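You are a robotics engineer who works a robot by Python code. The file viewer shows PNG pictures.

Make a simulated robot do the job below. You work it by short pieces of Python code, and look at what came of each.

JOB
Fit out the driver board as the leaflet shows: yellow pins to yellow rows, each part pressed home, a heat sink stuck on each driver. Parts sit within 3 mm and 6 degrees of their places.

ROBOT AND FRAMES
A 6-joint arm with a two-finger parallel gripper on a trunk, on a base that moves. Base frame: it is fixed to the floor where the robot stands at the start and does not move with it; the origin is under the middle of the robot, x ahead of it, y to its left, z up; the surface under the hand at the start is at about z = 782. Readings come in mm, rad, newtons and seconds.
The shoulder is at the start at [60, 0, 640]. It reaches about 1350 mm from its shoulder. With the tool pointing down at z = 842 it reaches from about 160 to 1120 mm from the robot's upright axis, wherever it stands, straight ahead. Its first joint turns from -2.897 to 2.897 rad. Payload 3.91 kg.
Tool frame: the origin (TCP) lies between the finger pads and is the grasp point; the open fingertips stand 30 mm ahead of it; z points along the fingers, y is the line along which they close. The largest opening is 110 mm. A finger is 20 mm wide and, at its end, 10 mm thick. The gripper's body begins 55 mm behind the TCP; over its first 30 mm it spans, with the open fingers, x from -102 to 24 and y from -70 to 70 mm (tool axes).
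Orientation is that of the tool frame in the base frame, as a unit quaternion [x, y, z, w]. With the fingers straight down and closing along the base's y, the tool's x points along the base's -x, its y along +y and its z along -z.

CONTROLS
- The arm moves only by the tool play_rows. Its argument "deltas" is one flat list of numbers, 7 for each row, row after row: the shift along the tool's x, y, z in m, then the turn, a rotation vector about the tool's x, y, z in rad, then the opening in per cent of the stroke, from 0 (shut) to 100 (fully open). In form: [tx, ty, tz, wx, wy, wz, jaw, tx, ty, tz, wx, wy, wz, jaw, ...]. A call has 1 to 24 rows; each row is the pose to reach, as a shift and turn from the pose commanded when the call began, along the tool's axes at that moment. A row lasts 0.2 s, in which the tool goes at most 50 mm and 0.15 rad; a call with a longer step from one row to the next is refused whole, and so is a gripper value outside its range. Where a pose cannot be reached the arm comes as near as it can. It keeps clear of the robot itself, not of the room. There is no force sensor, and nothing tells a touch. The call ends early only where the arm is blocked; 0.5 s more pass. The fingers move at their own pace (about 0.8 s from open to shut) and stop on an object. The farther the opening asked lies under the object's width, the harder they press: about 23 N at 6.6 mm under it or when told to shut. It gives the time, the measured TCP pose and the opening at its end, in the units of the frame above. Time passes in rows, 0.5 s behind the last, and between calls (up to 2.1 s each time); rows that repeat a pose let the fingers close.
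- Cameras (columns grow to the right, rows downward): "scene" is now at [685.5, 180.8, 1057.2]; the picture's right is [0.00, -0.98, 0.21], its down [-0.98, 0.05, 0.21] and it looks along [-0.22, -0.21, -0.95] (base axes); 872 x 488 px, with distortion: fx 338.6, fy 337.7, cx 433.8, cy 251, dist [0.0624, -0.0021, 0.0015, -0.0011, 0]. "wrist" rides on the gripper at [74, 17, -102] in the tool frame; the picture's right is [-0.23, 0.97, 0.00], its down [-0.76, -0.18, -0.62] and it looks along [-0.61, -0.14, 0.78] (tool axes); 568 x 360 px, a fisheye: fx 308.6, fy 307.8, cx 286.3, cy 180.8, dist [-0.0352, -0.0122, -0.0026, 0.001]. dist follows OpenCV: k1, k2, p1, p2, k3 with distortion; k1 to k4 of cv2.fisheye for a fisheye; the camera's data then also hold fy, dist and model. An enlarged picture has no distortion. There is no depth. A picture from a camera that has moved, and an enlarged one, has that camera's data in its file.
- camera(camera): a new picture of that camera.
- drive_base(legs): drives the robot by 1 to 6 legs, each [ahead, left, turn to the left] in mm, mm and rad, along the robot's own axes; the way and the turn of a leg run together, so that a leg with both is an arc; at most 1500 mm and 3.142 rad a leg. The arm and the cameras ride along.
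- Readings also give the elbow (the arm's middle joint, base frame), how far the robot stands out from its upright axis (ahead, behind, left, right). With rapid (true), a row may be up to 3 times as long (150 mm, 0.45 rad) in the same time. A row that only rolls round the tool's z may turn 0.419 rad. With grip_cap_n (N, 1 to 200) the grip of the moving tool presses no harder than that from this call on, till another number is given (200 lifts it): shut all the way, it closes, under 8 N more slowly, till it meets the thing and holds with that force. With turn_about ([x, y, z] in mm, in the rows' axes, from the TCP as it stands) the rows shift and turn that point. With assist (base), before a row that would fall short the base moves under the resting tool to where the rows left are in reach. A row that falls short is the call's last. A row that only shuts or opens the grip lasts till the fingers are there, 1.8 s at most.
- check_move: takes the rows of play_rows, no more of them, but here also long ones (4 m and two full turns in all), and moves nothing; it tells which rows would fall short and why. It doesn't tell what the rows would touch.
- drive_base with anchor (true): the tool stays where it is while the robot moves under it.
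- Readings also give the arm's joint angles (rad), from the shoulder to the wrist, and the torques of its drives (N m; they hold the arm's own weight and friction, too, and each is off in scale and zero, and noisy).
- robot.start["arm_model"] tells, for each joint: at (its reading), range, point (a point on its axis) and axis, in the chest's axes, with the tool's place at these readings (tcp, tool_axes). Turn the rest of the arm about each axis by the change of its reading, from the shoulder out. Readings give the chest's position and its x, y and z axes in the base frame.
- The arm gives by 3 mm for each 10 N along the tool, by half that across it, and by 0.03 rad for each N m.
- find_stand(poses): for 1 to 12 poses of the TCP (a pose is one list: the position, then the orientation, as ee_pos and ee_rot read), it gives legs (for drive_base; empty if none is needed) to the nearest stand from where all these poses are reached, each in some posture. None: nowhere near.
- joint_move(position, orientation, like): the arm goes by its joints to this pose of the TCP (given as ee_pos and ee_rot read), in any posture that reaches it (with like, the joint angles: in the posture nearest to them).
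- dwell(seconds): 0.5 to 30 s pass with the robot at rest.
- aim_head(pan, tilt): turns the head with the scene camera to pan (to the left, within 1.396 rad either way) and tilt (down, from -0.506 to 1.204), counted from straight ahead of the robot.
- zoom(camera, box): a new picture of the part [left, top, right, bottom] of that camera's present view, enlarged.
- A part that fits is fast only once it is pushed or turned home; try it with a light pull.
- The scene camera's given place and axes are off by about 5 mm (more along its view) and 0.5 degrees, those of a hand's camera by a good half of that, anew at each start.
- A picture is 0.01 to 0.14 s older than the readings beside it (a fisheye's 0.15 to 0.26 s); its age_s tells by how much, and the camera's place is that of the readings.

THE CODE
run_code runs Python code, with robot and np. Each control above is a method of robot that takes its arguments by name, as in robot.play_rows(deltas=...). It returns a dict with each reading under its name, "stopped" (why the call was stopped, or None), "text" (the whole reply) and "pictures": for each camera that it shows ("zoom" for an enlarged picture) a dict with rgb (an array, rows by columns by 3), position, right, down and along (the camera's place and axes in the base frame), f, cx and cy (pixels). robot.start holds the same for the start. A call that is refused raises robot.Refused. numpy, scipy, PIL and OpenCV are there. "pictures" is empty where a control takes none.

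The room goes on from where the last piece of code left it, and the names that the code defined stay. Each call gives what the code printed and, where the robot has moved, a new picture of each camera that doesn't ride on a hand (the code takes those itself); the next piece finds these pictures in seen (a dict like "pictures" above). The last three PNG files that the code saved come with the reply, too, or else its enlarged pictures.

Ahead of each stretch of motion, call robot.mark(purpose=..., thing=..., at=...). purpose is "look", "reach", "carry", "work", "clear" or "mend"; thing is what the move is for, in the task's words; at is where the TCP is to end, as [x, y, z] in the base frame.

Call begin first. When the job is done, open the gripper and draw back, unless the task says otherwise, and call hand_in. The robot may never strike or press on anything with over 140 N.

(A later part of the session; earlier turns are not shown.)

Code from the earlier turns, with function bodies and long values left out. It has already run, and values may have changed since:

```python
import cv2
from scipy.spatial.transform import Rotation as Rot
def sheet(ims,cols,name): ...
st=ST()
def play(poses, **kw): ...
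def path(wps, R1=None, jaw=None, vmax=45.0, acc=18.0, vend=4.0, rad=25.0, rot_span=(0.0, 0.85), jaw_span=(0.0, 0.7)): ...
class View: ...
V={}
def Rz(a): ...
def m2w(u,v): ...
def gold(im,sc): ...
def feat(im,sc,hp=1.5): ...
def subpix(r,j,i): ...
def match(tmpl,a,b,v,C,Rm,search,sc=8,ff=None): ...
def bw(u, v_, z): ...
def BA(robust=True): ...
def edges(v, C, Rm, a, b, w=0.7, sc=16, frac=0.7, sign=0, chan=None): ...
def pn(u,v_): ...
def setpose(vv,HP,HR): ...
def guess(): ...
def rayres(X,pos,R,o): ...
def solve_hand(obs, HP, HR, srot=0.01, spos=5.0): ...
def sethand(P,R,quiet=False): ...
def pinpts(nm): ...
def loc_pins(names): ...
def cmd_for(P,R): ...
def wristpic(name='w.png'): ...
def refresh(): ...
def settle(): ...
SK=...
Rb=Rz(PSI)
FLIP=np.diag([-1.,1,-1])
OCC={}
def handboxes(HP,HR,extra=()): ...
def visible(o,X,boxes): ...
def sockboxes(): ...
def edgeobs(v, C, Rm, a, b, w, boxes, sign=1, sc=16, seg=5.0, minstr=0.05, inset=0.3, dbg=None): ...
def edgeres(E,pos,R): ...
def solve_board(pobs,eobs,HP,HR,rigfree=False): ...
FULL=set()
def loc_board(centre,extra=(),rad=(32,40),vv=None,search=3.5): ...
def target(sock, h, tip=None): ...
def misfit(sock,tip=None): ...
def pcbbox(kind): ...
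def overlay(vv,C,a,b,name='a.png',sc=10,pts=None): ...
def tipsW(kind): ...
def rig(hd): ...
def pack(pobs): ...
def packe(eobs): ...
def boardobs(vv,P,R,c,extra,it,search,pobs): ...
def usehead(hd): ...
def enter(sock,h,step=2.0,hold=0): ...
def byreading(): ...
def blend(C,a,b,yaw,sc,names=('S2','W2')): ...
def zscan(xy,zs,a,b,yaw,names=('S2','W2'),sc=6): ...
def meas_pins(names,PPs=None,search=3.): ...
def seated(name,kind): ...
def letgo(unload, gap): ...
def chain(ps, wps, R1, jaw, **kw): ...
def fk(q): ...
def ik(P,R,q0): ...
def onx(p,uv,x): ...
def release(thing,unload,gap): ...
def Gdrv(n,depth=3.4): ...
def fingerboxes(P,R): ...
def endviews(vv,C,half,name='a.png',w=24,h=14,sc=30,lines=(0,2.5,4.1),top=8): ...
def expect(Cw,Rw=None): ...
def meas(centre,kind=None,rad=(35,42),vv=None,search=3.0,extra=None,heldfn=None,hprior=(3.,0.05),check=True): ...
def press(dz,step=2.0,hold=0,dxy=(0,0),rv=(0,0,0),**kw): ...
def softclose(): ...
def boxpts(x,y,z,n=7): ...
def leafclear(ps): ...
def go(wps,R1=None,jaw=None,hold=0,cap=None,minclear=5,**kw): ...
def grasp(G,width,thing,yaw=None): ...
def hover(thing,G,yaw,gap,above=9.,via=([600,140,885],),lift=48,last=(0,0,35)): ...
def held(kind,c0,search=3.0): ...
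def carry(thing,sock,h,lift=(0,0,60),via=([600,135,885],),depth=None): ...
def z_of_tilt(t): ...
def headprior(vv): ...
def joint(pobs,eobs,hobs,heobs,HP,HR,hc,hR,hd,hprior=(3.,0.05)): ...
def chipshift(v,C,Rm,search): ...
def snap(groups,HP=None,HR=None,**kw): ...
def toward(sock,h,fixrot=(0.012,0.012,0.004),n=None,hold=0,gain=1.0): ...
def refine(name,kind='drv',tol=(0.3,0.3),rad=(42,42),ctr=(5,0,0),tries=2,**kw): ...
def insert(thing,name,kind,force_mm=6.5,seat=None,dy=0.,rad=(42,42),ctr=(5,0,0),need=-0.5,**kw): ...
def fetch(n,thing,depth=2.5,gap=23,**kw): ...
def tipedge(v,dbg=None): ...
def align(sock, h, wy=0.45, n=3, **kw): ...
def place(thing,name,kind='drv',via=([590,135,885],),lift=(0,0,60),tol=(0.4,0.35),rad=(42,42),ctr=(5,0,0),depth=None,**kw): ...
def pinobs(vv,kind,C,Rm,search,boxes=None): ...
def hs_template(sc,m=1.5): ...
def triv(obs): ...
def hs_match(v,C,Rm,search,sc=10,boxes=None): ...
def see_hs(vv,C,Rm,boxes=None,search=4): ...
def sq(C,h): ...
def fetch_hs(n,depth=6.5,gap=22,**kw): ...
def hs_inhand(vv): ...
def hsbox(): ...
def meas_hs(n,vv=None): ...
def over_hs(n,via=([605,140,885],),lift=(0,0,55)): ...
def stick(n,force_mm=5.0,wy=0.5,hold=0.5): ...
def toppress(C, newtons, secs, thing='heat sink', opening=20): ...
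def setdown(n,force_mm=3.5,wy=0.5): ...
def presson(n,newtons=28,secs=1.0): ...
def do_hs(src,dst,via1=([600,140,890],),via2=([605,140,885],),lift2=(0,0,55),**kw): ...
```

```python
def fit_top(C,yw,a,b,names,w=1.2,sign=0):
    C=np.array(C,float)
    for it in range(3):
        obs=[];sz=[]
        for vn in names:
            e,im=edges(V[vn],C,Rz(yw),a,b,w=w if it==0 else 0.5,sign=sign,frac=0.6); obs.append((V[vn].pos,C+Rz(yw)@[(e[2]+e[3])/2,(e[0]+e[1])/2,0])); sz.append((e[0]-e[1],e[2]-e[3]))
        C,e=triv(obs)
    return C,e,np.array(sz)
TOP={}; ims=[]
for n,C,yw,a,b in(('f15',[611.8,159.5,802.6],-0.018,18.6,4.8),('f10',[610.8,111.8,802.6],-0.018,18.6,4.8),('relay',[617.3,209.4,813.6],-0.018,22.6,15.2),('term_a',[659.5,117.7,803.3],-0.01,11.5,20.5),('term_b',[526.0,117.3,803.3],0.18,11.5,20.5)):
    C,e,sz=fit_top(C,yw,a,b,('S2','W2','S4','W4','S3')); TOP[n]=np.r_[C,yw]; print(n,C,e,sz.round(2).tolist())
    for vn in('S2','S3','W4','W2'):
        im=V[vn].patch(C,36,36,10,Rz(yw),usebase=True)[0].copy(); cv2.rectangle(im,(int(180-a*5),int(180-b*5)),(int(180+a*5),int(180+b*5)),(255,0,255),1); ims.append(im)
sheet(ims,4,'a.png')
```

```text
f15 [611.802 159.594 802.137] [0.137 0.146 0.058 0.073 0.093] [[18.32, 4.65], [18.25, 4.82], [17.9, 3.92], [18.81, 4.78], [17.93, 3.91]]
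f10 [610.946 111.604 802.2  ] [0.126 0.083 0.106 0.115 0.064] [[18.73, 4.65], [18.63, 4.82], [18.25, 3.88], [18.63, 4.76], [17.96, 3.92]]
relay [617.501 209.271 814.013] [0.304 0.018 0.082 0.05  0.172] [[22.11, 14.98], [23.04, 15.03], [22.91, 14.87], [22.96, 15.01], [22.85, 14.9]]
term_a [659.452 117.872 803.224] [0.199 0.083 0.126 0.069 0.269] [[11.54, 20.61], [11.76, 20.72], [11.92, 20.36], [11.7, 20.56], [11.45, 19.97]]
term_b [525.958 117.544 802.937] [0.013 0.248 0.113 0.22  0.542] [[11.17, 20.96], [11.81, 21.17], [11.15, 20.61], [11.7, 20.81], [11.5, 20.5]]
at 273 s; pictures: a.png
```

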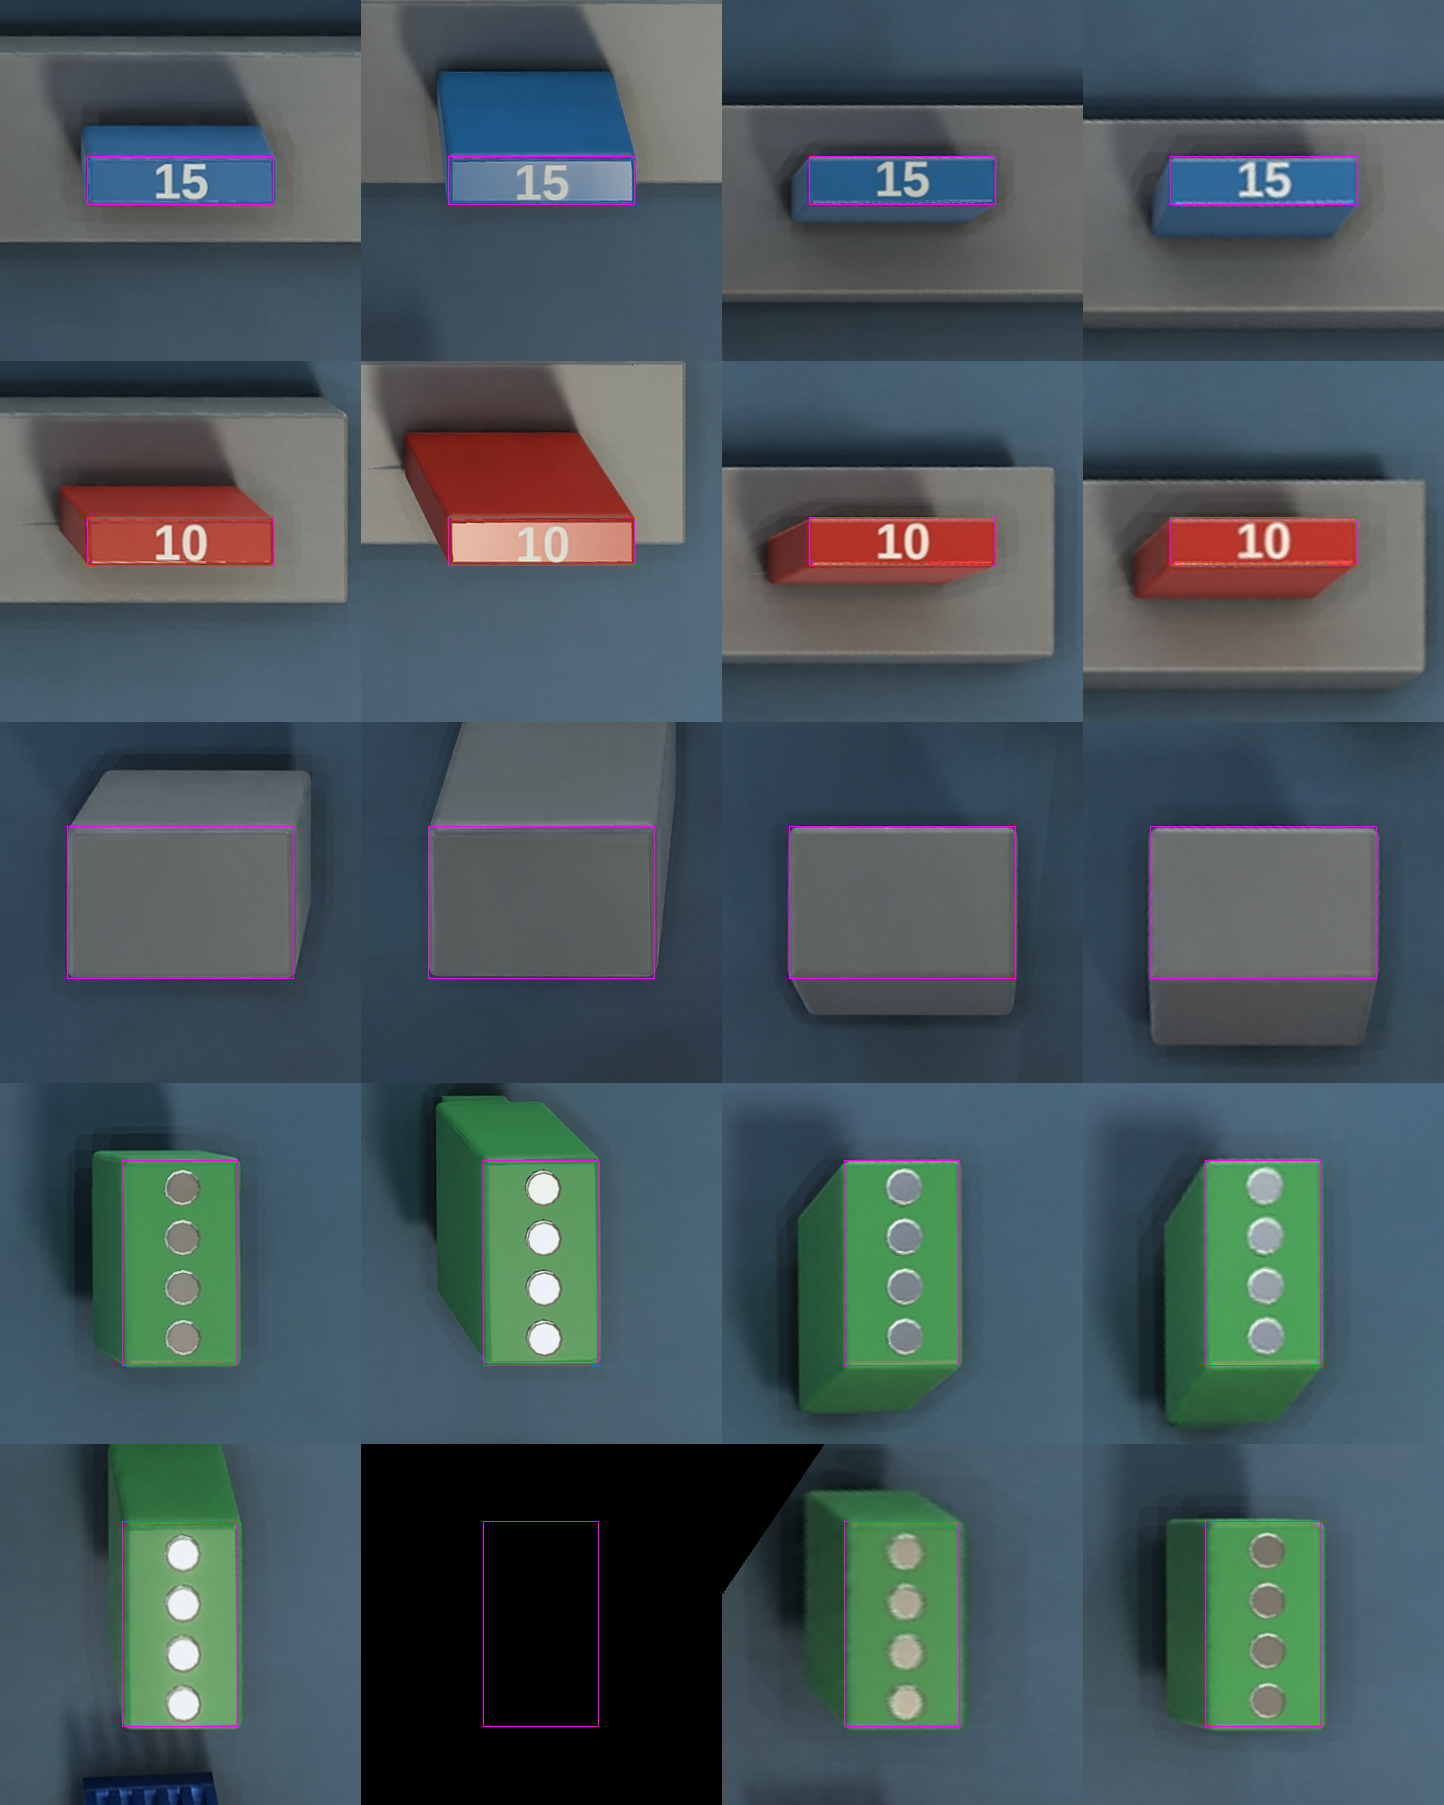

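```python
def boxsil(c,h,r,o):
    # silhouette edges of a box (part frame) seen from o: (A, B, outward direction)
    c=np.array(c,float);h=np.array(h,float); out=[]
    for k in range(3):
        i,j=[a for a in range(3) if a!=k]
        for si in(-1,1):
            for sj in(-1,1):
                fi=si*(o[i]-c[i])>h[i]; fj=sj*(o[j]-c[j])>h[j]
                if fi==fj: continue
                M=c.copy(); M[i]+=si*(h[i]-r); M[j]+=sj*(h[j]-r); d=np.eye(3)[k]
                n=np.cross(d,M-o); n/=np.linalg.norm(n)
                if n[i]*si+n[j]*sj<0: n=-n
                L=h[k]-r-0.25
                if L>0.4: out.append((M+r*n-d*L,M+r*n+d*L,n))
    return out
def segobs(v,C,Rm,model,w,boxes,colf=None,seg=3.5,sc=20,dbg=None):
    o=Rm.T@(v.pos-C); out=[]
    for bi,(c,h,r) in enumerate(model):
        others=[(C+Rm@np.array(c2,float),Rm,np.array(h2,float)) for k,(c2,h2,r2) in enumerate(model) if k!=bi]
        for A,B,n in boxsil(c,h,r,o):
            L=np.linalg.norm(B-A); d=(B-A)/L; m=max(1,int(round(L/seg)))
            for k in range(m):
                a=A+d*L*k/m; M=a+d*L/m/2; pts=np.array([C+Rm@(a+d*L/m*t+n*s_) for t in(0,.5,1) for s_ in(-min(w,0.5),0,min(w,0.5))])
                if not visible(v.pos,pts,boxes).all(): continue
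                far=v.pos+(pts-v.pos)*1.5   # nothing else of the part behind or before it
                if not visible(v.pos,far,others).all(): continue
                im,ok=v.rect(C+Rm@(a-n*(w+0.3)),Rm@n,Rm@d,2*w+0.6,L/m,sc)
                if not ok.all(): continue
                pr=cv2.GaussianBlur(im.astype(np.float32).mean(0)[None],(0,0),1.2 if w<0.8 else 2.0)[0]
                if colf: g=-np.gradient(colf(pr))*sc; thr=0.12
                else: g=np.linalg.norm(np.gradient(np.log(pr+20),axis=0),axis=1)*sc; thr=0.25
                lo,hi=5,len(g)-5; j=lo+g[lo:hi].argmax()
                if g[j]<thr or j in(lo,hi-1): continue
                den=g[j-1]-2*g[j]+g[j+1]; jj=j+(0.5*(g[j-1]-g[j+1])/den if den<0 else 0); X=C+Rm@(M+n*(jj/sc-w-0.3))
                out.append((M,n,v.nrm(X),np.cross(d,n)))
                if dbg is not None: dbg.append(X)
    return out
def nrmc(p): return p/(p.sum(-1,keepdims=True)+15)
COL={'f10':lambda p:nrmc(p)[...,0]-nrmc(p)[...,1],'f15':lambda p:nrmc(p)[...,2]-nrmc(p)[...,0],'term':lambda p:nrmc(p)[...,1]-nrmc(p)[...,2],'relay':lambda p:2*nrmc(p)[...,0],'fan':lambda p:nrmc(p)[...,0]-nrmc(p)[...,2]}
def drawmodel(vv,C,Rm,model,name='a.png',span=34,sc=14,seen_=None,mid=None):
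    ims=[]; mid=C+Rm@np.array(model[0][0],float) if mid is None else mid
    for cam,v in vv.items():
        z=(mid-v.pos)/np.linalg.norm(mid-v.pos); eu=-Rm[:,1]; eu=eu-z*(eu@z); eu/=np.linalg.norm(eu); ev=np.cross(z,eu)
        if ev[2]>0: ev=-ev
        sp=np.broadcast_to(span,2); O=mid-eu*sp[0]/2-ev*sp[1]/2; im=v.rect(O,eu,ev,sp[0],sp[1],sc)[0]; im=np.ascontiguousarray(np.clip((im/255.)**0.7*255,0,255).astype(np.uint8))
        def uv(X):
            X=v.pos+(X-v.pos)*((mid-v.pos)@z)/((X-v.pos)@z); return (int((X-O)@eu*sc*16),int((X-O)@ev*sc*16))
        for c,h,r in model:
            for A,B,n in boxsil(c,h,r,Rm.T@(v.pos-C)):
                L=np.linalg.norm(B-A)
                for t in np.linspace(0,1,max(2,int(L/1.2))): cv2.circle(im,uv(C+Rm@(A+(B-A)*t)),16,(255,0,255),-1,cv2.LINE_AA,4)
        ims.append(im)
    sheet(ims,2,name)
def track(vv,model,colf,ws=(1.8,1.0,0.5,0.35),prior=(2.,0.01),fine_col=False):
    # pose of a box-shaped part in the hand frame, from its outline
    P,R=st.HP,st.HR; hc,hR,hd=st.hc,st.hR,st.hd
    for it,w in enumerate(ws):
        he={c:segobs(v,P+R@hc,R@hR,model,w,fingerboxes(P,R),colf if (w>0.7 or fine_col) else None) for c,v in vv.items()}
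        _,_,hc,hR,hd,info=joint([],{},[],he,P,R,hc,hR,hd,prior); usehead(hd); setpose(vv,P,R)
    st.hc,st.hR=hc,hR; st.vv=vv; st.info=info; print('part',hc,'tilt',Rot.from_matrix(FLIP.T@hR).as_rotvec()*1000,info)
def corners(C,Rm,model): return np.array([C+Rm@(np.array(c)+np.array(h)*[a,b,d]) for c,h,r in model for a in(-1,1) for b in(-1,1) for d in(-1,1)])
def approach(n,thing,model,colf,depth,gap,clear=4.,**kw):
    C=TOP[n][:3]; yw=TOP[n][3]; G=C+[0,0,30-depth]
    hover(thing,G,yw,gap,above=depth+clear,**kw)
    st.HP,st.HR=guess(); expect(C,Rz(yw)); vv=snap([corners(C,Rz(yw),model)],st.HP,st.HR)
    track(vv,model,colf); d=C-(st.HP+st.HR@st.hc); st.off=st.off+d; st.HP,st.HR=guess(); setpose(vv,st.HP,st.HR); print('off',st.off)
    drawmodel(vv,C,st.HR@st.hR,model,span=max(34,2.6*max(model[0][1]))); return G
FUSE=[((0,0,-6),(2.5,9.5,6),0.45)]
TOP['f10'][2]=TOP['f15'][2]=802.4
G=approach('f10','10 A fuse',FUSE,COL['f10'],7.5,28,via=(),lift=56,last=(0,0,40))
```

```text
leaflet clearance 16.0
t 275.6 P [613.4 112.4 835.2] cmd-err [1.154 1.596 1.4  ] rot-err(mrad,base) [3.999 1.024 1.999] yaw -0.016 gap 27.9
t 276.1 P [613.3 112.3 835.2] cmd-err [1.054 1.496 1.4  ] rot-err(mrad,base) [3.999 1.024 1.999] yaw -0.016 gap 27.9
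part [ 1.08  -1.168 33.75 ] tilt [  2.577 -14.819  -3.017] {'s_he': (17, 0.061), 'w_he': (17, 0.04)}
off [-0.199  1.949  2.35 ]
at 276 s; pictures: scene, a.png
```

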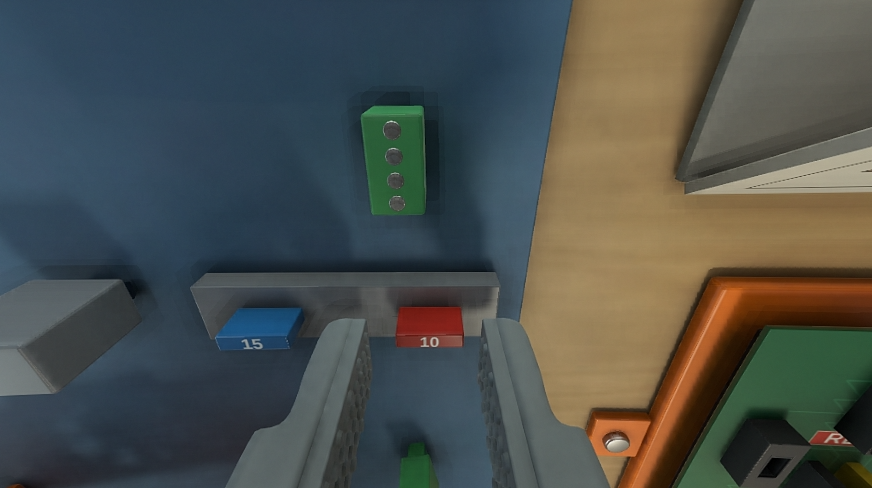

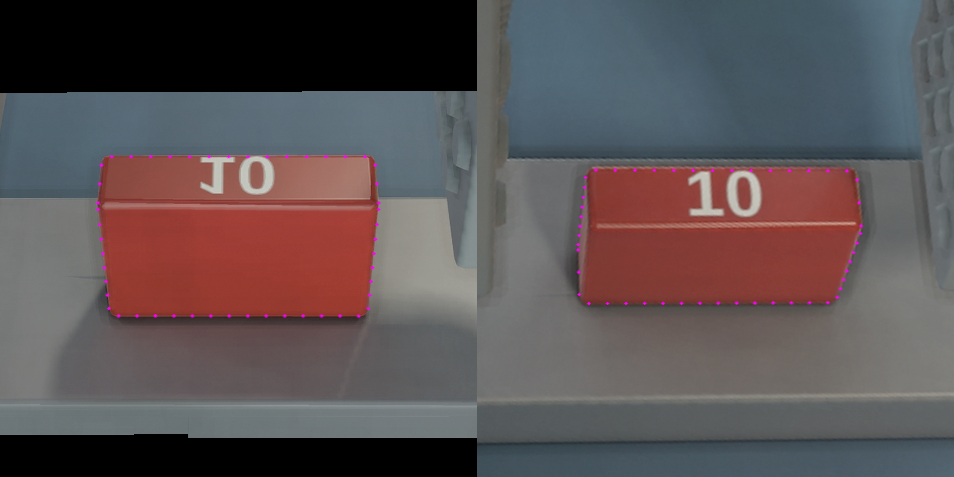

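```python
r=grasp(G,19,'10 A fuse')
robot.mark(purpose='carry',thing='10 A fuse',at=[float(x) for x in G+[0,0,16]])
ps=path([st.Pc+[0,0,17]],vmax=7,acc=3,vend=3); play(ps); settle(); print(st.r['joint torques']); byreading()
st.HP,st.HR=guess(); st.hc=np.array([0,0.15,22.3]); st.hR=FLIP.copy()
C=st.HP+st.HR@st.hc; vv=snap([corners(C,st.HR@st.hR,[((0,0,-9),(3,10,10),0)])],st.HP,st.HR); track(vv,FUSE,COL['f10'])
drawmodel(vv,st.HP+st.HR@st.hc,st.HR@st.hR,FUSE,span=30,sc=24,mid=C-[0,0,10])
```

```text
soft 277.8 18.6
t 278.5 P [611.7 111.  825.5] cmd-err [0.556 1.344 2.95 ] rot-err(mrad,base) [-0.035 -2.946  0.009] yaw -0.018 gap 18.0
t 280.1 P [611.1 111.2 840.5] cmd-err [-0.044  1.544  0.95 ] rot-err(mrad,base) [-0.035 -2.946  0.009] yaw -0.018 gap 18.0
[-0.62, -23.31, -1.39, -25.51, 0.06, 0.04, -0.07]
part [-1.168  0.143 22.577] tilt [  3.842  -5.12  -11.05 ] {'s_he': (9, 0.055), 'w_he': (8, 0.066)}
at 280 s; pictures: scene, a.png
```

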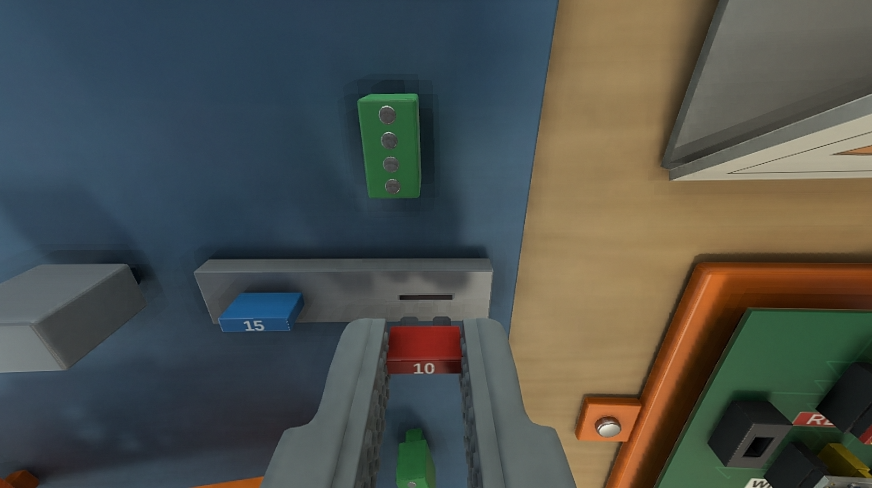

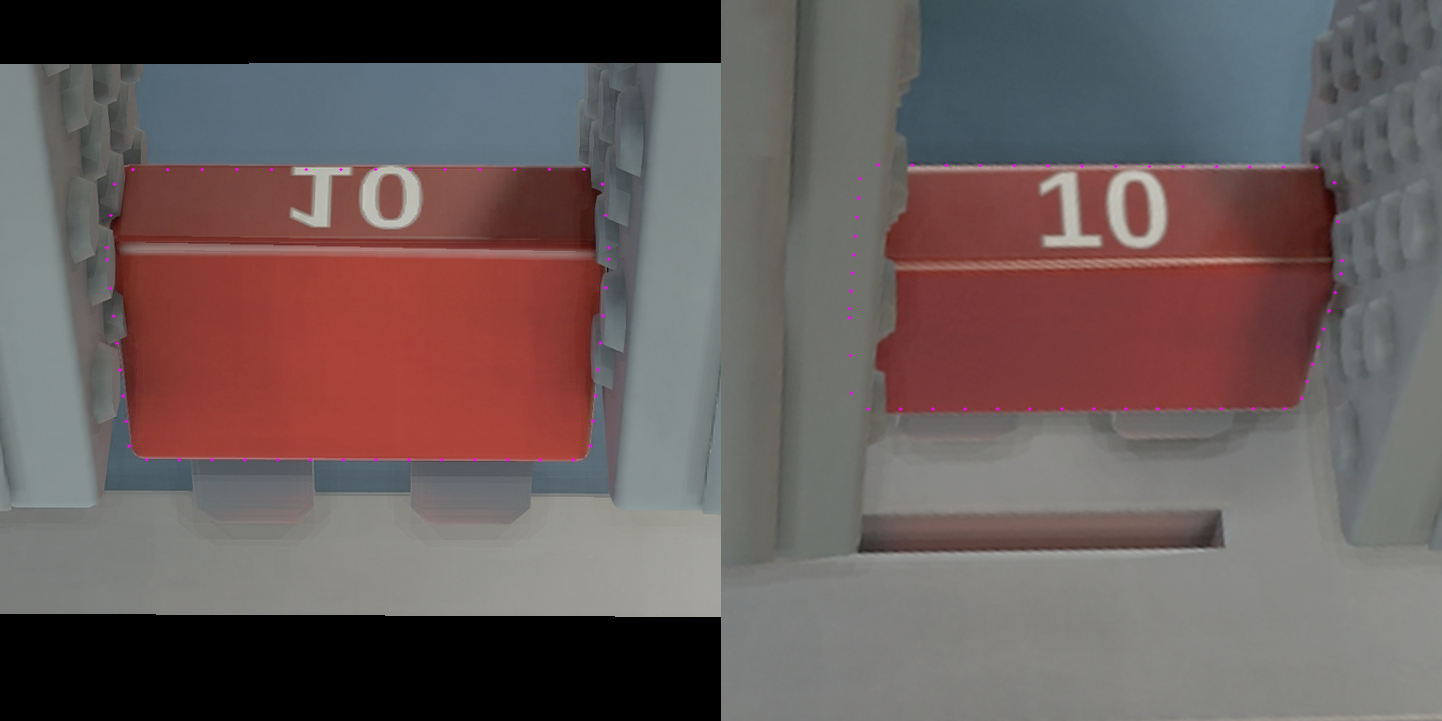

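```python
FUSE=[((0,0,-6),(2.5,9.5,6),0.2)]
track(vv,FUSE,COL['f10'],ws=(0.5,0.35,0.35),prior=(2.,0.03))
def sideviews(vv,C,Rm,xs,z0,z1,w,name='a.png',sc=36,lines=(),ylines=()):
    ims=[]
    for (cam,v),x in zip(vv.items(),xs):
        im=v.rect(C+Rm@[x,w/2,z0],-Rm[:,1],-Rm[:,2],w,z0-z1,sc)[0].astype(np.float32); lo,hi=np.percentile(im,(1,99)); im=np.ascontiguousarray(np.clip((im-lo)/(hi-lo)*255,0,255).astype(np.uint8))
        for z in lines:
            for u0 in(0,int(w*sc/2)-20,int(w*sc)-40): cv2.line(im,(u0,int((z0-z)*sc)),(u0+40,int((z0-z)*sc)),(255,0,255),1)
        for y in ylines: cv2.line(im,(int((w/2-y)*sc),im.shape[0]-40),(int((w/2-y)*sc),im.shape[0]),(255,0,255),1)
        ims.append(im)
    sheet(ims,2,name)
sideviews(vv,st.HP+st.HR@st.hc,st.HR@st.hR,(0,0),-12,-22,20,lines=(-18,-19),ylines=(-7.3,-2.1,2.1,7.3))
```

```text
part [-1.158  0.143 22.58 ] tilt [-1.319 -7.178  0.805] {'s_he': (8, 0.014), 'w_he': (7, 0.015)}
at 280 s; pictures: a.png
```

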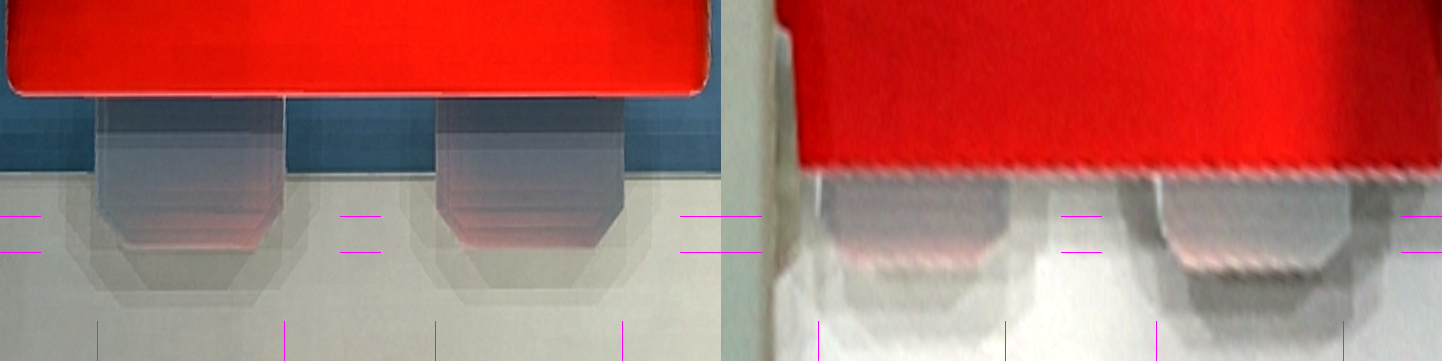

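```python
FUSEB=FUSE+[((0,s*4.7,-15.25),(0.4,2.6,3.25),0.02) for s in(1,-1)]
def mk(model,colf,body=None):
    def heldfn(vv,P,R,hc,hR,it):
        w=[0.8,0.5,0.35,0.3][it]
        return [],{c:segobs(v,P+R@hc,R@hR,(body or model) if it==0 else model,w,fingerboxes(P,R),colf if it==0 else None) for c,v in vv.items()}
    def extra(): return [(st.hc+st.hR@np.array(c,float),st.hR,np.array(h)+0.3) for c,h,r in model]
    return dict(heldfn=heldfn,extra=extra,hprior=(0.5,0.02))
st.tip=np.array([0,0,-18.5]); OFFB=np.array([-0.9,-0.3,1.8])
kwf=dict(kind=None,rad=(38,42),ctr=(-12,0,0),**mk(FUSEB,COL['f10'],FUSE))
def showfit(model,sock,name='a.png',span=(30,34),sc=16):
    drawmodel(st.vv,st.HP+st.HR@st.hc,st.HR@st.hR,model,name=name,span=span,sc=sc,mid=np.array(sock)+[0,0,6])
carry('10 A fuse',SK['f10'],3.2,lift=(0,0,42),via=([585,40,888],),depth=-6.5)
meas(SK['f10']+kwf['ctr'],**{k:v for k,v in kwf.items() if k!='ctr'}); misfit(SK['f10'])
showfit(FUSEB,SK['f10']); overlay(st.vv,SK['f10'],40,30,sc=12,name='b.png')
```

```text
leaflet clearance 12.8
t 282.7 P [ 581.8 -159.2  849. ] cmd-err [-0.077 -1.036  2.309] rot-err(mrad,base) [ 3.588 -0.151  0.812] yaw -0.018 gap 18.0
t 283.2 P [ 582.  -158.9  848.9] cmd-err [ 0.123 -0.736  2.209] rot-err(mrad,base) [ 3.588 -0.151  0.812] yaw -0.018 gap 18.0
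{'s_p': (4, 0.051), 'w_p': (15, 0.037), 's_e': (13, 0.022), 'w_e': (31, 0.033), 's_he': (8, 0.033), 'w_he': (5, 0.061)} head [ 0.674 -5.046]
hand [ 580.827 -158.839  848.612] off [-1.05  -0.675  1.921] [6.553 1.955 1.334] held [-1.253  0.17  22.754] tilt [ 3.231 13.876  0.578]
TIP off socket [-0.396 -0.2    3.152] rot mrad [ 6.117 20.035  1.118]
at 283 s; pictures: scene, a.png, b.png
```

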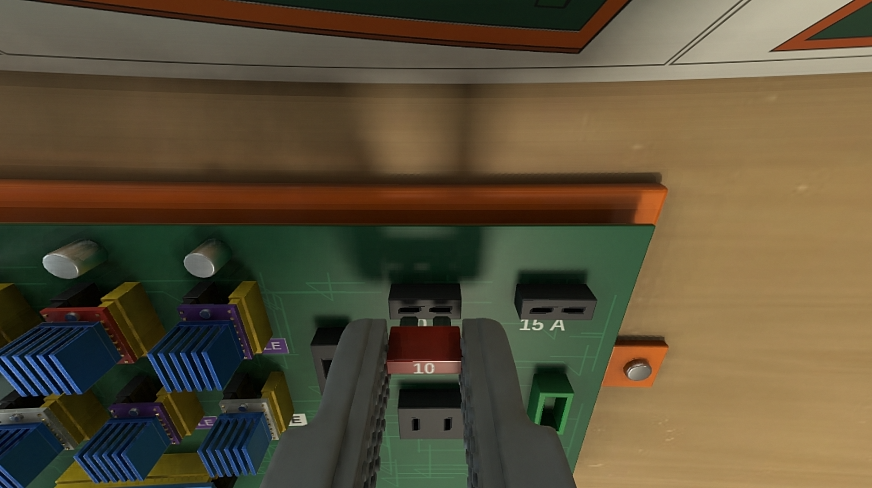

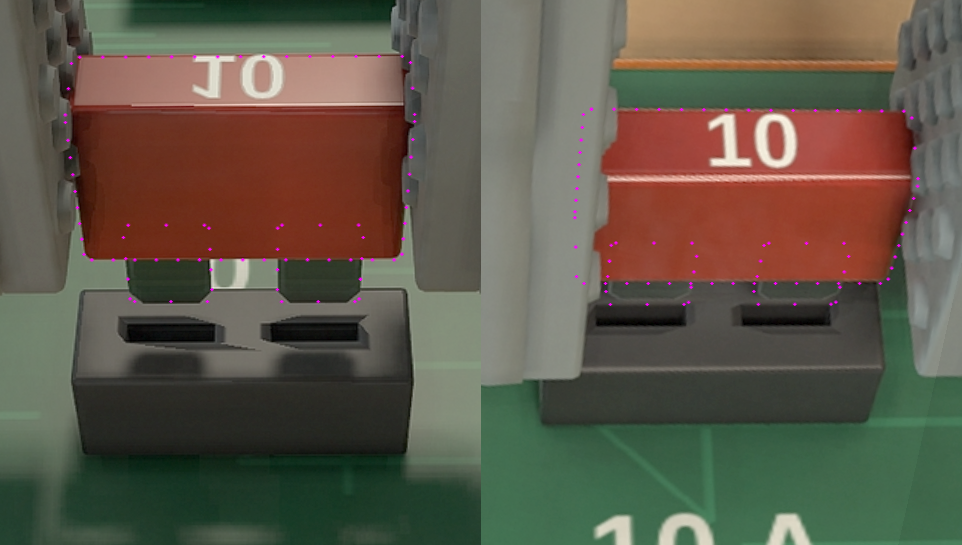

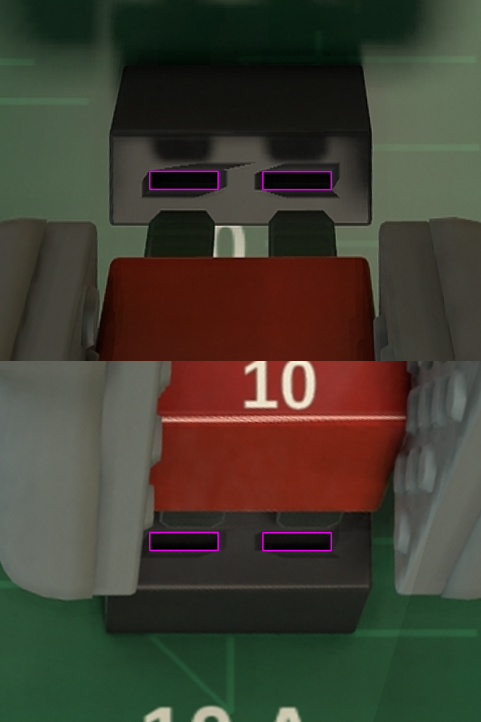

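```python
def segobs(v,C,Rm,model,w,boxes,colf=None,seg=3.0,sc=20,dbg=None,skip_behind=False):
    o=Rm.T@(v.pos-C); out=[]
    for bi,(c,h,r) in enumerate(model):
        others=[(C+Rm@np.array(c2,float),Rm,np.array(h2,float)) for k,(c2,h2,r2) in enumerate(model) if k!=bi]
        for A,B,n in boxsil(c,h,r,o):
            L=np.linalg.norm(B-A); d=(B-A)/L; m=max(1,int(round(L/(seg if bi==0 else min(seg,max(1.3,L/12))))))
            for k in range(m):
                a=A+d*L*k/m; M=a+d*L/m/2; pts=np.array([C+Rm@(a+d*L/m*t+n*s_) for t in(0,.5,1) for s_ in(-min(w,0.5),0,min(w,0.5))])
                if not visible(v.pos,pts,boxes).all(): continue
                if not visible(v.pos,v.pos+(pts-v.pos)*(1.5 if skip_behind else 0.995),others).all(): continue
                im,ok=v.rect(C+Rm@(a-n*(w+0.3)),Rm@n,Rm@d,2*w+0.6,L/m,sc)
                if not ok.all(): continue
                pr=cv2.GaussianBlur(im.astype(np.float32).mean(0)[None],(0,0),1.2 if w<0.8 else 2.0)[0]
                if colf: g=-np.gradient(colf(pr))*sc; thr=0.12
                else: g=np.linalg.norm(np.gradient(np.log(pr+20),axis=0),axis=1)*sc; thr=0.35
                lo,hi=5,len(g)-5; j=lo+g[lo:hi].argmax()
                if g[j]<thr or j in(lo,hi-1): continue
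                den=g[j-1]-2*g[j]+g[j+1]; jj=j+(0.5*(g[j-1]-g[j+1])/den if den<0 else 0); X=C+Rm@(M+n*(jj/sc-w-0.3))
                out.append((M,n,v.nrm(X),np.cross(d,n)))
    return out
def remeas(name,kw,vv=None):
    meas(SK[name]+kw['ctr'],vv=vv,**{k:v for k,v in kw.items() if k!='ctr'}); return misfit(SK[name])
st.hc=np.array([-1.158,0.143,22.58]); st.hR=FLIP@Rot.from_rotvec([-0.0013,-0.007,0.001]).as_matrix()
remeas('f10',kwf,st.vv); showfit(FUSEB,SK['f10'])
```

```text
{'s_p': (4, 0.046), 'w_p': (15, 0.038), 's_e': (13, 0.027), 'w_e': (31, 0.034), 's_he': (28, 0.05), 'w_he': (20, 0.061)} head [ 0.615 -4.96 ]
hand [ 580.831 -158.841  848.595] off [-1.045 -0.677  1.904] [6.468 1.913 1.307] held [-1.287  0.213 22.719] tilt [ 1.725 14.952  2.207]
TIP off socket [-0.377 -0.191  3.17 ] rot mrad [ 4.532 21.065  2.726]
at 283 s; pictures: a.png
```

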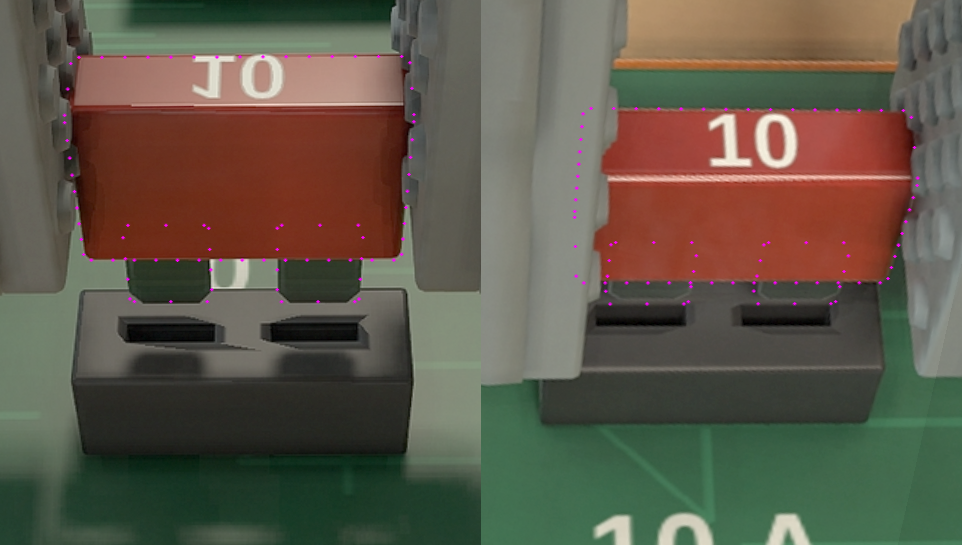

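```python
def insert2(thing,name,kw,seat,force_mm=6.0,bias=(0,0,0),need=-0.6,first=-3.0,fixrv=0.02):
    sock=SK[name]; robot.mark(purpose='work',thing=thing,at=[float(x) for x in target(sock,seat)[0]]); z0=1.9
    enter(sock+bias,first-max(0,z0-st.off[2]),step=1.6); settle(); byreading()
    e,rv=remeas(name,kw); print('give',st.off[2]-z0)
    if e[2]>need or np.hypot(e[0],e[1])>1.0: print('NOT IN'); return False
    FULL.add({'relay':'rel'}.get(name,name)); give=st.off[2]-z0
    press(e[2]-seat+force_mm-give,dxy=tuple(-0.5*(Rb@e)[:2]),rv=[-x if abs(x)>fixrv else 0 for x in rv[:2]]+[0]); settle(); byreading(); print(st.r['joint torques'])
    e,rv=remeas(name,kw); st.give=st.off[2]-z0; print('give',st.give); st.e=e
    return e[2]<seat+0.2
ok=insert2('10 A fuse','f10',kwf,-6.5,bias=(-0.1,0,0),fixrv=0.03); print(ok)
showfit(FUSEB,SK['f10'])
```

```text
shift [ 0.28   0.184 -6.17 ]
t 284.8 P [ 581.6 -158.1  844.4] cmd-err [-0.557 -0.12   3.879] rot-err(mrad,base) [ 1.588 -0.132  0.816] yaw -0.018 gap 18.0
{'s_p': (4, 0.043), 'w_p': (15, 0.036), 's_e': (7, 0.032), 'w_e': (28, 0.038), 's_he': (27, 0.142), 'w_he': (18, 0.062)} head [ 0.95  -5.287]
hand [ 581.07  -157.966  844.399] off [-1.086  0.014  3.878] [5.464 0.322 1.332] held [-1.272  0.1   22.525] tilt [ 2.877 11.991 -2.832]
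TIP off socket [-0.046  0.557 -0.832] rot mrad [ 4.697 16.5   -2.305]
give 1.9777052314120511
t 286.5 P [ 582.2 -158.3  836.5] cmd-err [ 0.025 -0.041  5.669] rot-err(mrad,base) [-0.426 -2.11   2.823] yaw -0.016 gap 18.0
[-1.52, -11.73, -1.32, -13.98, 0.55, 0.06, -0.09]
{'s_p': (3, 0.049), 'w_p': (14, 0.033), 's_e': (9, 0.025), 'w_e': (26, 0.046), 's_he': (10, 0.02), 'w_he': (18, 0.035)} head [ 0.937 -5.232]
hand [ 581.119 -157.918  838.62 ] off [-1.056  0.341  7.789] [3.721 1.093 1.248] held [-1.333  0.482 22.418] tilt [-2.164 26.834  3.701]
TIP off socket [-0.241  0.821 -6.499] rot mrad [-2.087 32.079  4.144]
give 5.889109021511876
True
at 286 s; pictures: scene, a.png
```

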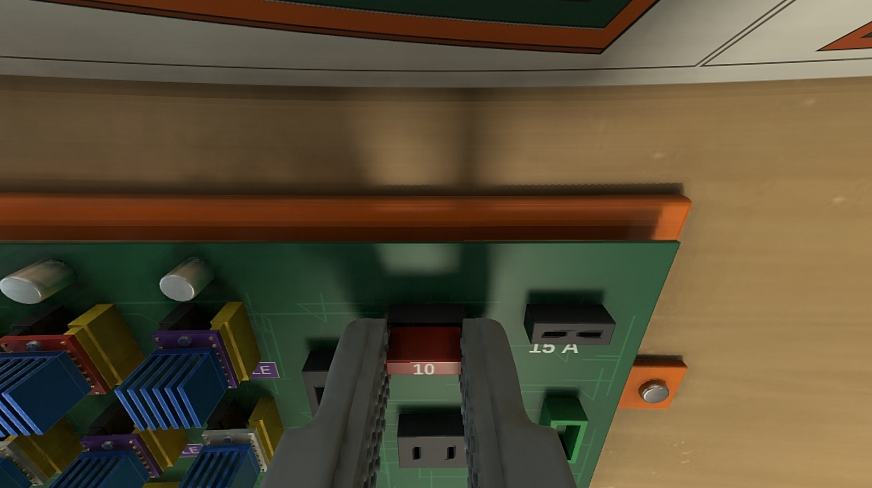

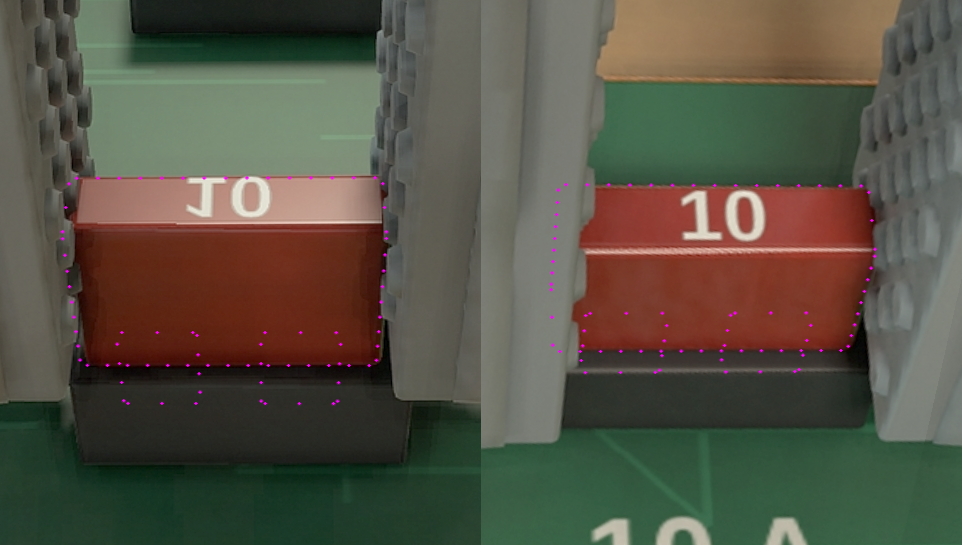

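```python
def occ(name,h): OCC[name]=(SK[name]+[0,0,h[2]],Rb,np.array(h)+[0.5,0.5,0.2])
occ('f10',(2.5,9.5,6))
release('10 A fuse',5.6,27)
OFFM=np.array([-1.2,1.3,2.3])
G=approach('f15','15 A fuse',FUSE,COL['f15'],7.5,28,via=([588,40,888],),lift=50,last=(0,0,40))
assert st.info['s_he'][0]>8 and st.info['w_he'][0]>8 and st.info['s_he'][1]<0.12 and np.linalg.norm(st.off-OFFM)<2.8
r=grasp(G,19,'15 A fuse')
st.HP,st.HR=guess(); st.hc=np.array([-0.3,0.15,22.4]); st.hR=FLIP.copy()
vv=snap([corners(st.HP+st.HR@st.hc,st.HR@st.hR,FUSE)],st.HP,st.HR); track(vv,FUSE,COL['f15'],prior=(1.,0.01))
drawmodel(vv,st.HP+st.HR@st.hc,st.HR@st.hR,FUSE,span=(30,22),sc=16,name='b.png')
```

```text
leaflet clearance 13.0
t 291.1 P [612.9 157.8 835.6] cmd-err [-0.102 -0.494  1.5  ] rot-err(mrad,base) [ 3.982 -0.982  0.005] yaw -0.018 gap 28.0
t 291.6 P [612.6 157.4 835.4] cmd-err [-0.402 -0.894  1.3  ] rot-err(mrad,base) [ 3.982 -0.982  0.005] yaw -0.018 gap 28.0
part [-1.183  0.683 33.801] tilt [-0.582 -3.776 -2.886] {'s_he': (21, 0.047), 'w_he': (14, 0.01)}
off [-2.395  0.638  2.101]
soft 293.3 18.7
t 293.9 P [615.9 158.1 824.3] cmd-err [ 1.703 -0.856  1.501] rot-err(mrad,base) [ 2.036  5.036 -0.014] yaw -0.018 gap 18.5
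part [ 0.891  0.147 22.101] tilt [ 2.439 -6.886  1.004] {'s_he': (11, 0.029), 'w_he': (10, 0.011)}
at 294 s; pictures: scene, a.png, b.png
```

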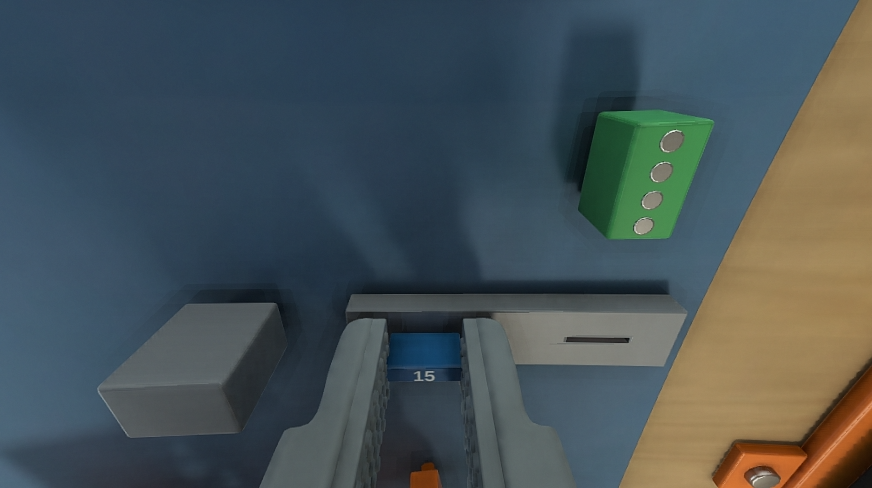

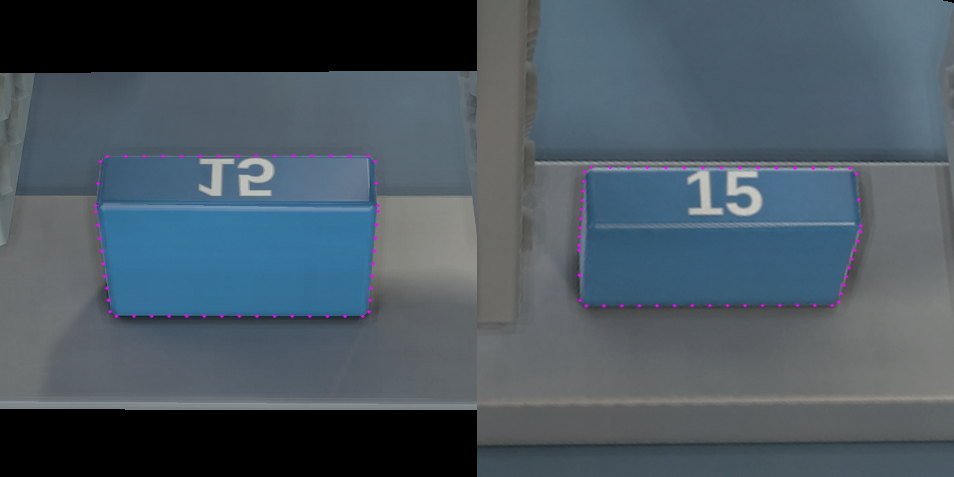

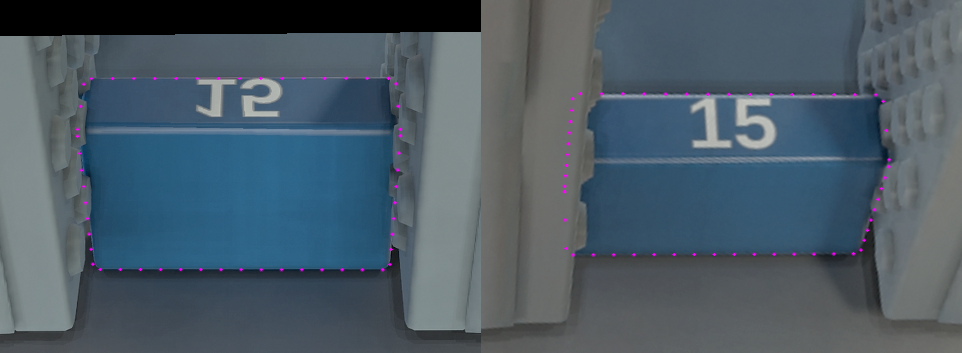

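```python
def mk(model,colf,body=None,hprior=(0.3,0.006)):
    def heldfn(vv,P,R,hc,hR,it):
        w=[0.8,0.5,0.35,0.3][it]
        return [],{c:segobs(v,P+R@hc,R@hR,(body or model) if it==0 else model,w,fingerboxes(P,R)+sockboxes(),colf if it==0 else None) for c,v in vv.items()}
    def extra(): return [(st.hc+st.hR@np.array(c,float),st.hR,np.array(h)+0.3) for c,h,r in model]
    return dict(heldfn=heldfn,extra=extra,hprior=hprior)
def place2(thing,name,kw,depth,tol=(0.35,0.4),**ck):
    sock=SK[name]; carry(thing,sock,3.2,depth=depth,**ck); e,rv=remeas(name,kw)
    for k in range(3):
        if abs(e[0])<tol[0] and abs(e[1])<tol[1] and e[2]<(3.6 if k==0 else 2.6): return True
        align(sock,1.2 if k==0 else min(1.1,max(e[2],0.6)),fixrot=(0.025,0.03,0.02),wy=0.45 if k==0 else 0.8); e,rv=remeas(name,kw)
    return abs(e[0])<tol[0] and abs(e[1])<tol[1]
kwf=dict(kind=None,rad=(38,42),ctr=(-12,8,0),**mk(FUSEB,COL['f15'],FUSE))
ok=place2('15 A fuse','f15',kwf,-6.5,lift=(0,0,62),via=([588,50,890],)); print(ok)
showfit(FUSEB,SK['f15'])
```

```text
leaflet clearance 11.3
t 297.6 P [ 583.5 -198.9  846.4] cmd-err [ 0.323 -0.701  0.202] rot-err(mrad,base) [3.352 0.111 1.016] yaw -0.018 gap 18.5
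t 298.1 P [ 583.3 -198.5  846.2] cmd-err [ 0.123 -0.301  0.002] rot-err(mrad,base) [3.352 0.111 1.016] yaw -0.018 gap 18.5
{'s_p': (2, 0.033), 'w_p': (12, 0.021), 's_e': (8, 0.047), 'w_e': (14, 0.048), 's_he': (29, 0.037), 'w_he': (20, 0.023)} head [ 0.944 -4.489]
hand [ 582.238 -199.051  846.203] off [-0.939 -0.852  0.006] [7.505 2.505 2.28 ] held [ 0.896  0.273 22.004] tilt [ -7.438 -10.004  -3.09 ]
TIP off socket [ 0.042 -0.51   1.503] rot mrad [-7.371 -3.579 -1.788]
shift [ 0.083  0.152 -0.303] turn [0. 0. 0.]
t 299.4 P [ 584.  -197.2  845. ] cmd-err [ 0.74   0.848 -0.894] rot-err(mrad,base) [3.352 0.111 1.016] yaw -0.018 gap 18.5
{'s_p': (2, 0.021), 'w_p': (12, 0.027), 's_e': (7, 0.024), 'w_e': (15, 0.046), 's_he': (30, 0.049), 'w_he': (19, 0.076)} head [ 0.707 -4.299]
hand [ 582.789 -198.254  846.524] off [-0.471 -0.206  0.63 ] [8.398 1.926 2.712] held [ 0.898  0.357 22.048] tilt [-9.443  2.418  5.29 ]
TIP off socket [0.37  0.381 1.78 ] rot mrad [-8.457  8.273  7.031]
shift [-0.241 -0.375 -0.68 ] turn [0. 0. 0.]
t 300.6 P [ 582.8 -198.8  845.1] cmd-err [-0.219 -0.377 -0.114] rot-err(mrad,base) [3.352 0.111 1.016] yaw -0.018 gap 18.5
{'s_p': (2, 0.022), 'w_p': (12, 0.023), 's_e': (7, 0.053), 'w_e': (13, 0.044), 's_he': (30, 0.041), 'w_he': (20, 0.026)} head [-0.593 -4.727]
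hand [ 582.397 -198.643  846.205] off [-0.623 -0.22   0.99 ] [8.408 2.315 2.858] held [ 0.878  0.5   22.043] tilt [-4.989  0.049 -0.502]
TIP off socket [0.031 0.21  1.466] rot mrad [-4.016  6.299  1.372]
True
at 301 s; pictures: scene, a.png
```

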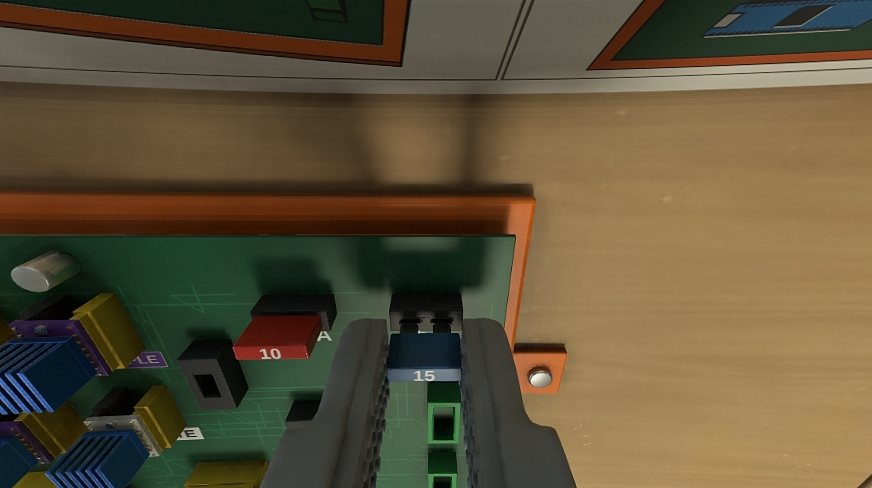

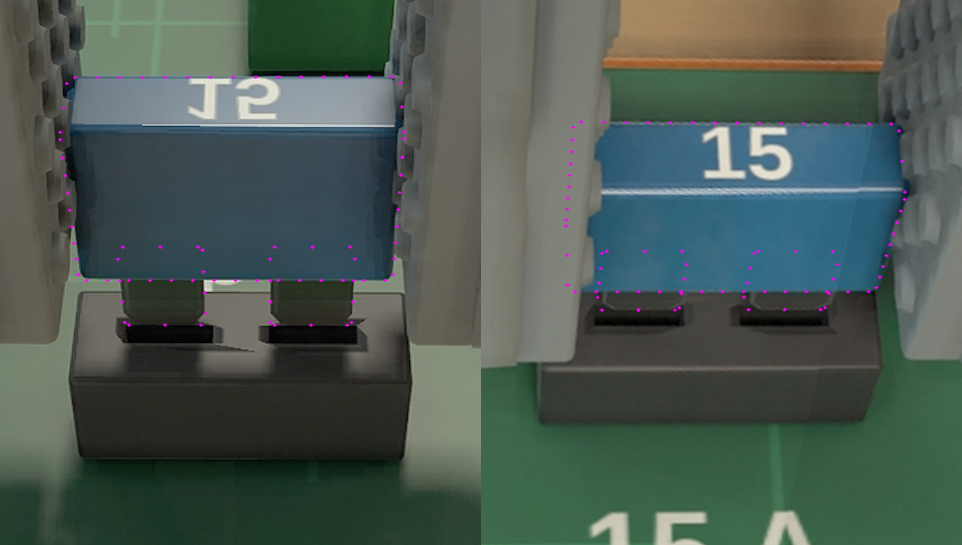

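```python
st.hc[1]=0.25
kwf=dict(kind=None,rad=(38,42),ctr=(-12,8,0),**mk(FUSE,COL['f15'],FUSE,hprior=(0.15,0.006)))
ok=insert2('15 A fuse','f15',kwf,-6.5,fixrv=0.03); print(ok)
showfit(FUSE,SK['f15'])
```

```text
shift [-0.031  0.04  -5.375]
t 302.2 P [ 583.8 -199.4  843. ] cmd-err [ 0.812 -1.018  3.161] rot-err(mrad,base) [ 1.333 -1.869  1.027] yaw -0.018 gap 18.5
{'s_p': (2, 0.038), 'w_p': (12, 0.02), 's_e': (12, 0.057), 'w_e': (14, 0.048), 's_he': (11, 0.035), 'w_he': (10, 0.012)} head [ 0.991 -4.908]
hand [ 582.375 -198.158  843.7  ] off [-0.613  0.225  3.861] [5.21  2.131 2.096] held [ 0.795  0.25  22.015] tilt [-3.897  8.162 -4.311]
TIP off socket [-0.056  0.337 -1.011] rot mrad [-6.132 14.168 -3.219]
give 1.9606013490865508
t 304.0 P [ 582.8 -198.5  838. ] cmd-err [-0.213  0.051  7.689] rot-err(mrad,base) [ 1.333 -1.869  1.027] yaw -0.018 gap 18.5
[-0.72, -13.4, -1.45, -15.03, 0.31, -0.15, -0.07]
{'s_p': (2, 0.014), 'w_p': (12, 0.029), 's_e': (5, 0.034), 'w_e': (12, 0.052), 's_he': (11, 0.043), 'w_he': (10, 0.017)} head [ 0.915 -4.833]
hand [ 582.327 -198.326  838.15 ] off [-0.686  0.225  7.839] [5.175 0.372 2.264] held [ 0.771  0.251 21.886] tilt [-1.752 12.643  1.911]
TIP off socket [-0.087  0.207 -6.433] rot mrad [-3.976 16.897  3.152]
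give 5.938826652885359
True
at 304 s; pictures: scene, a.png
```

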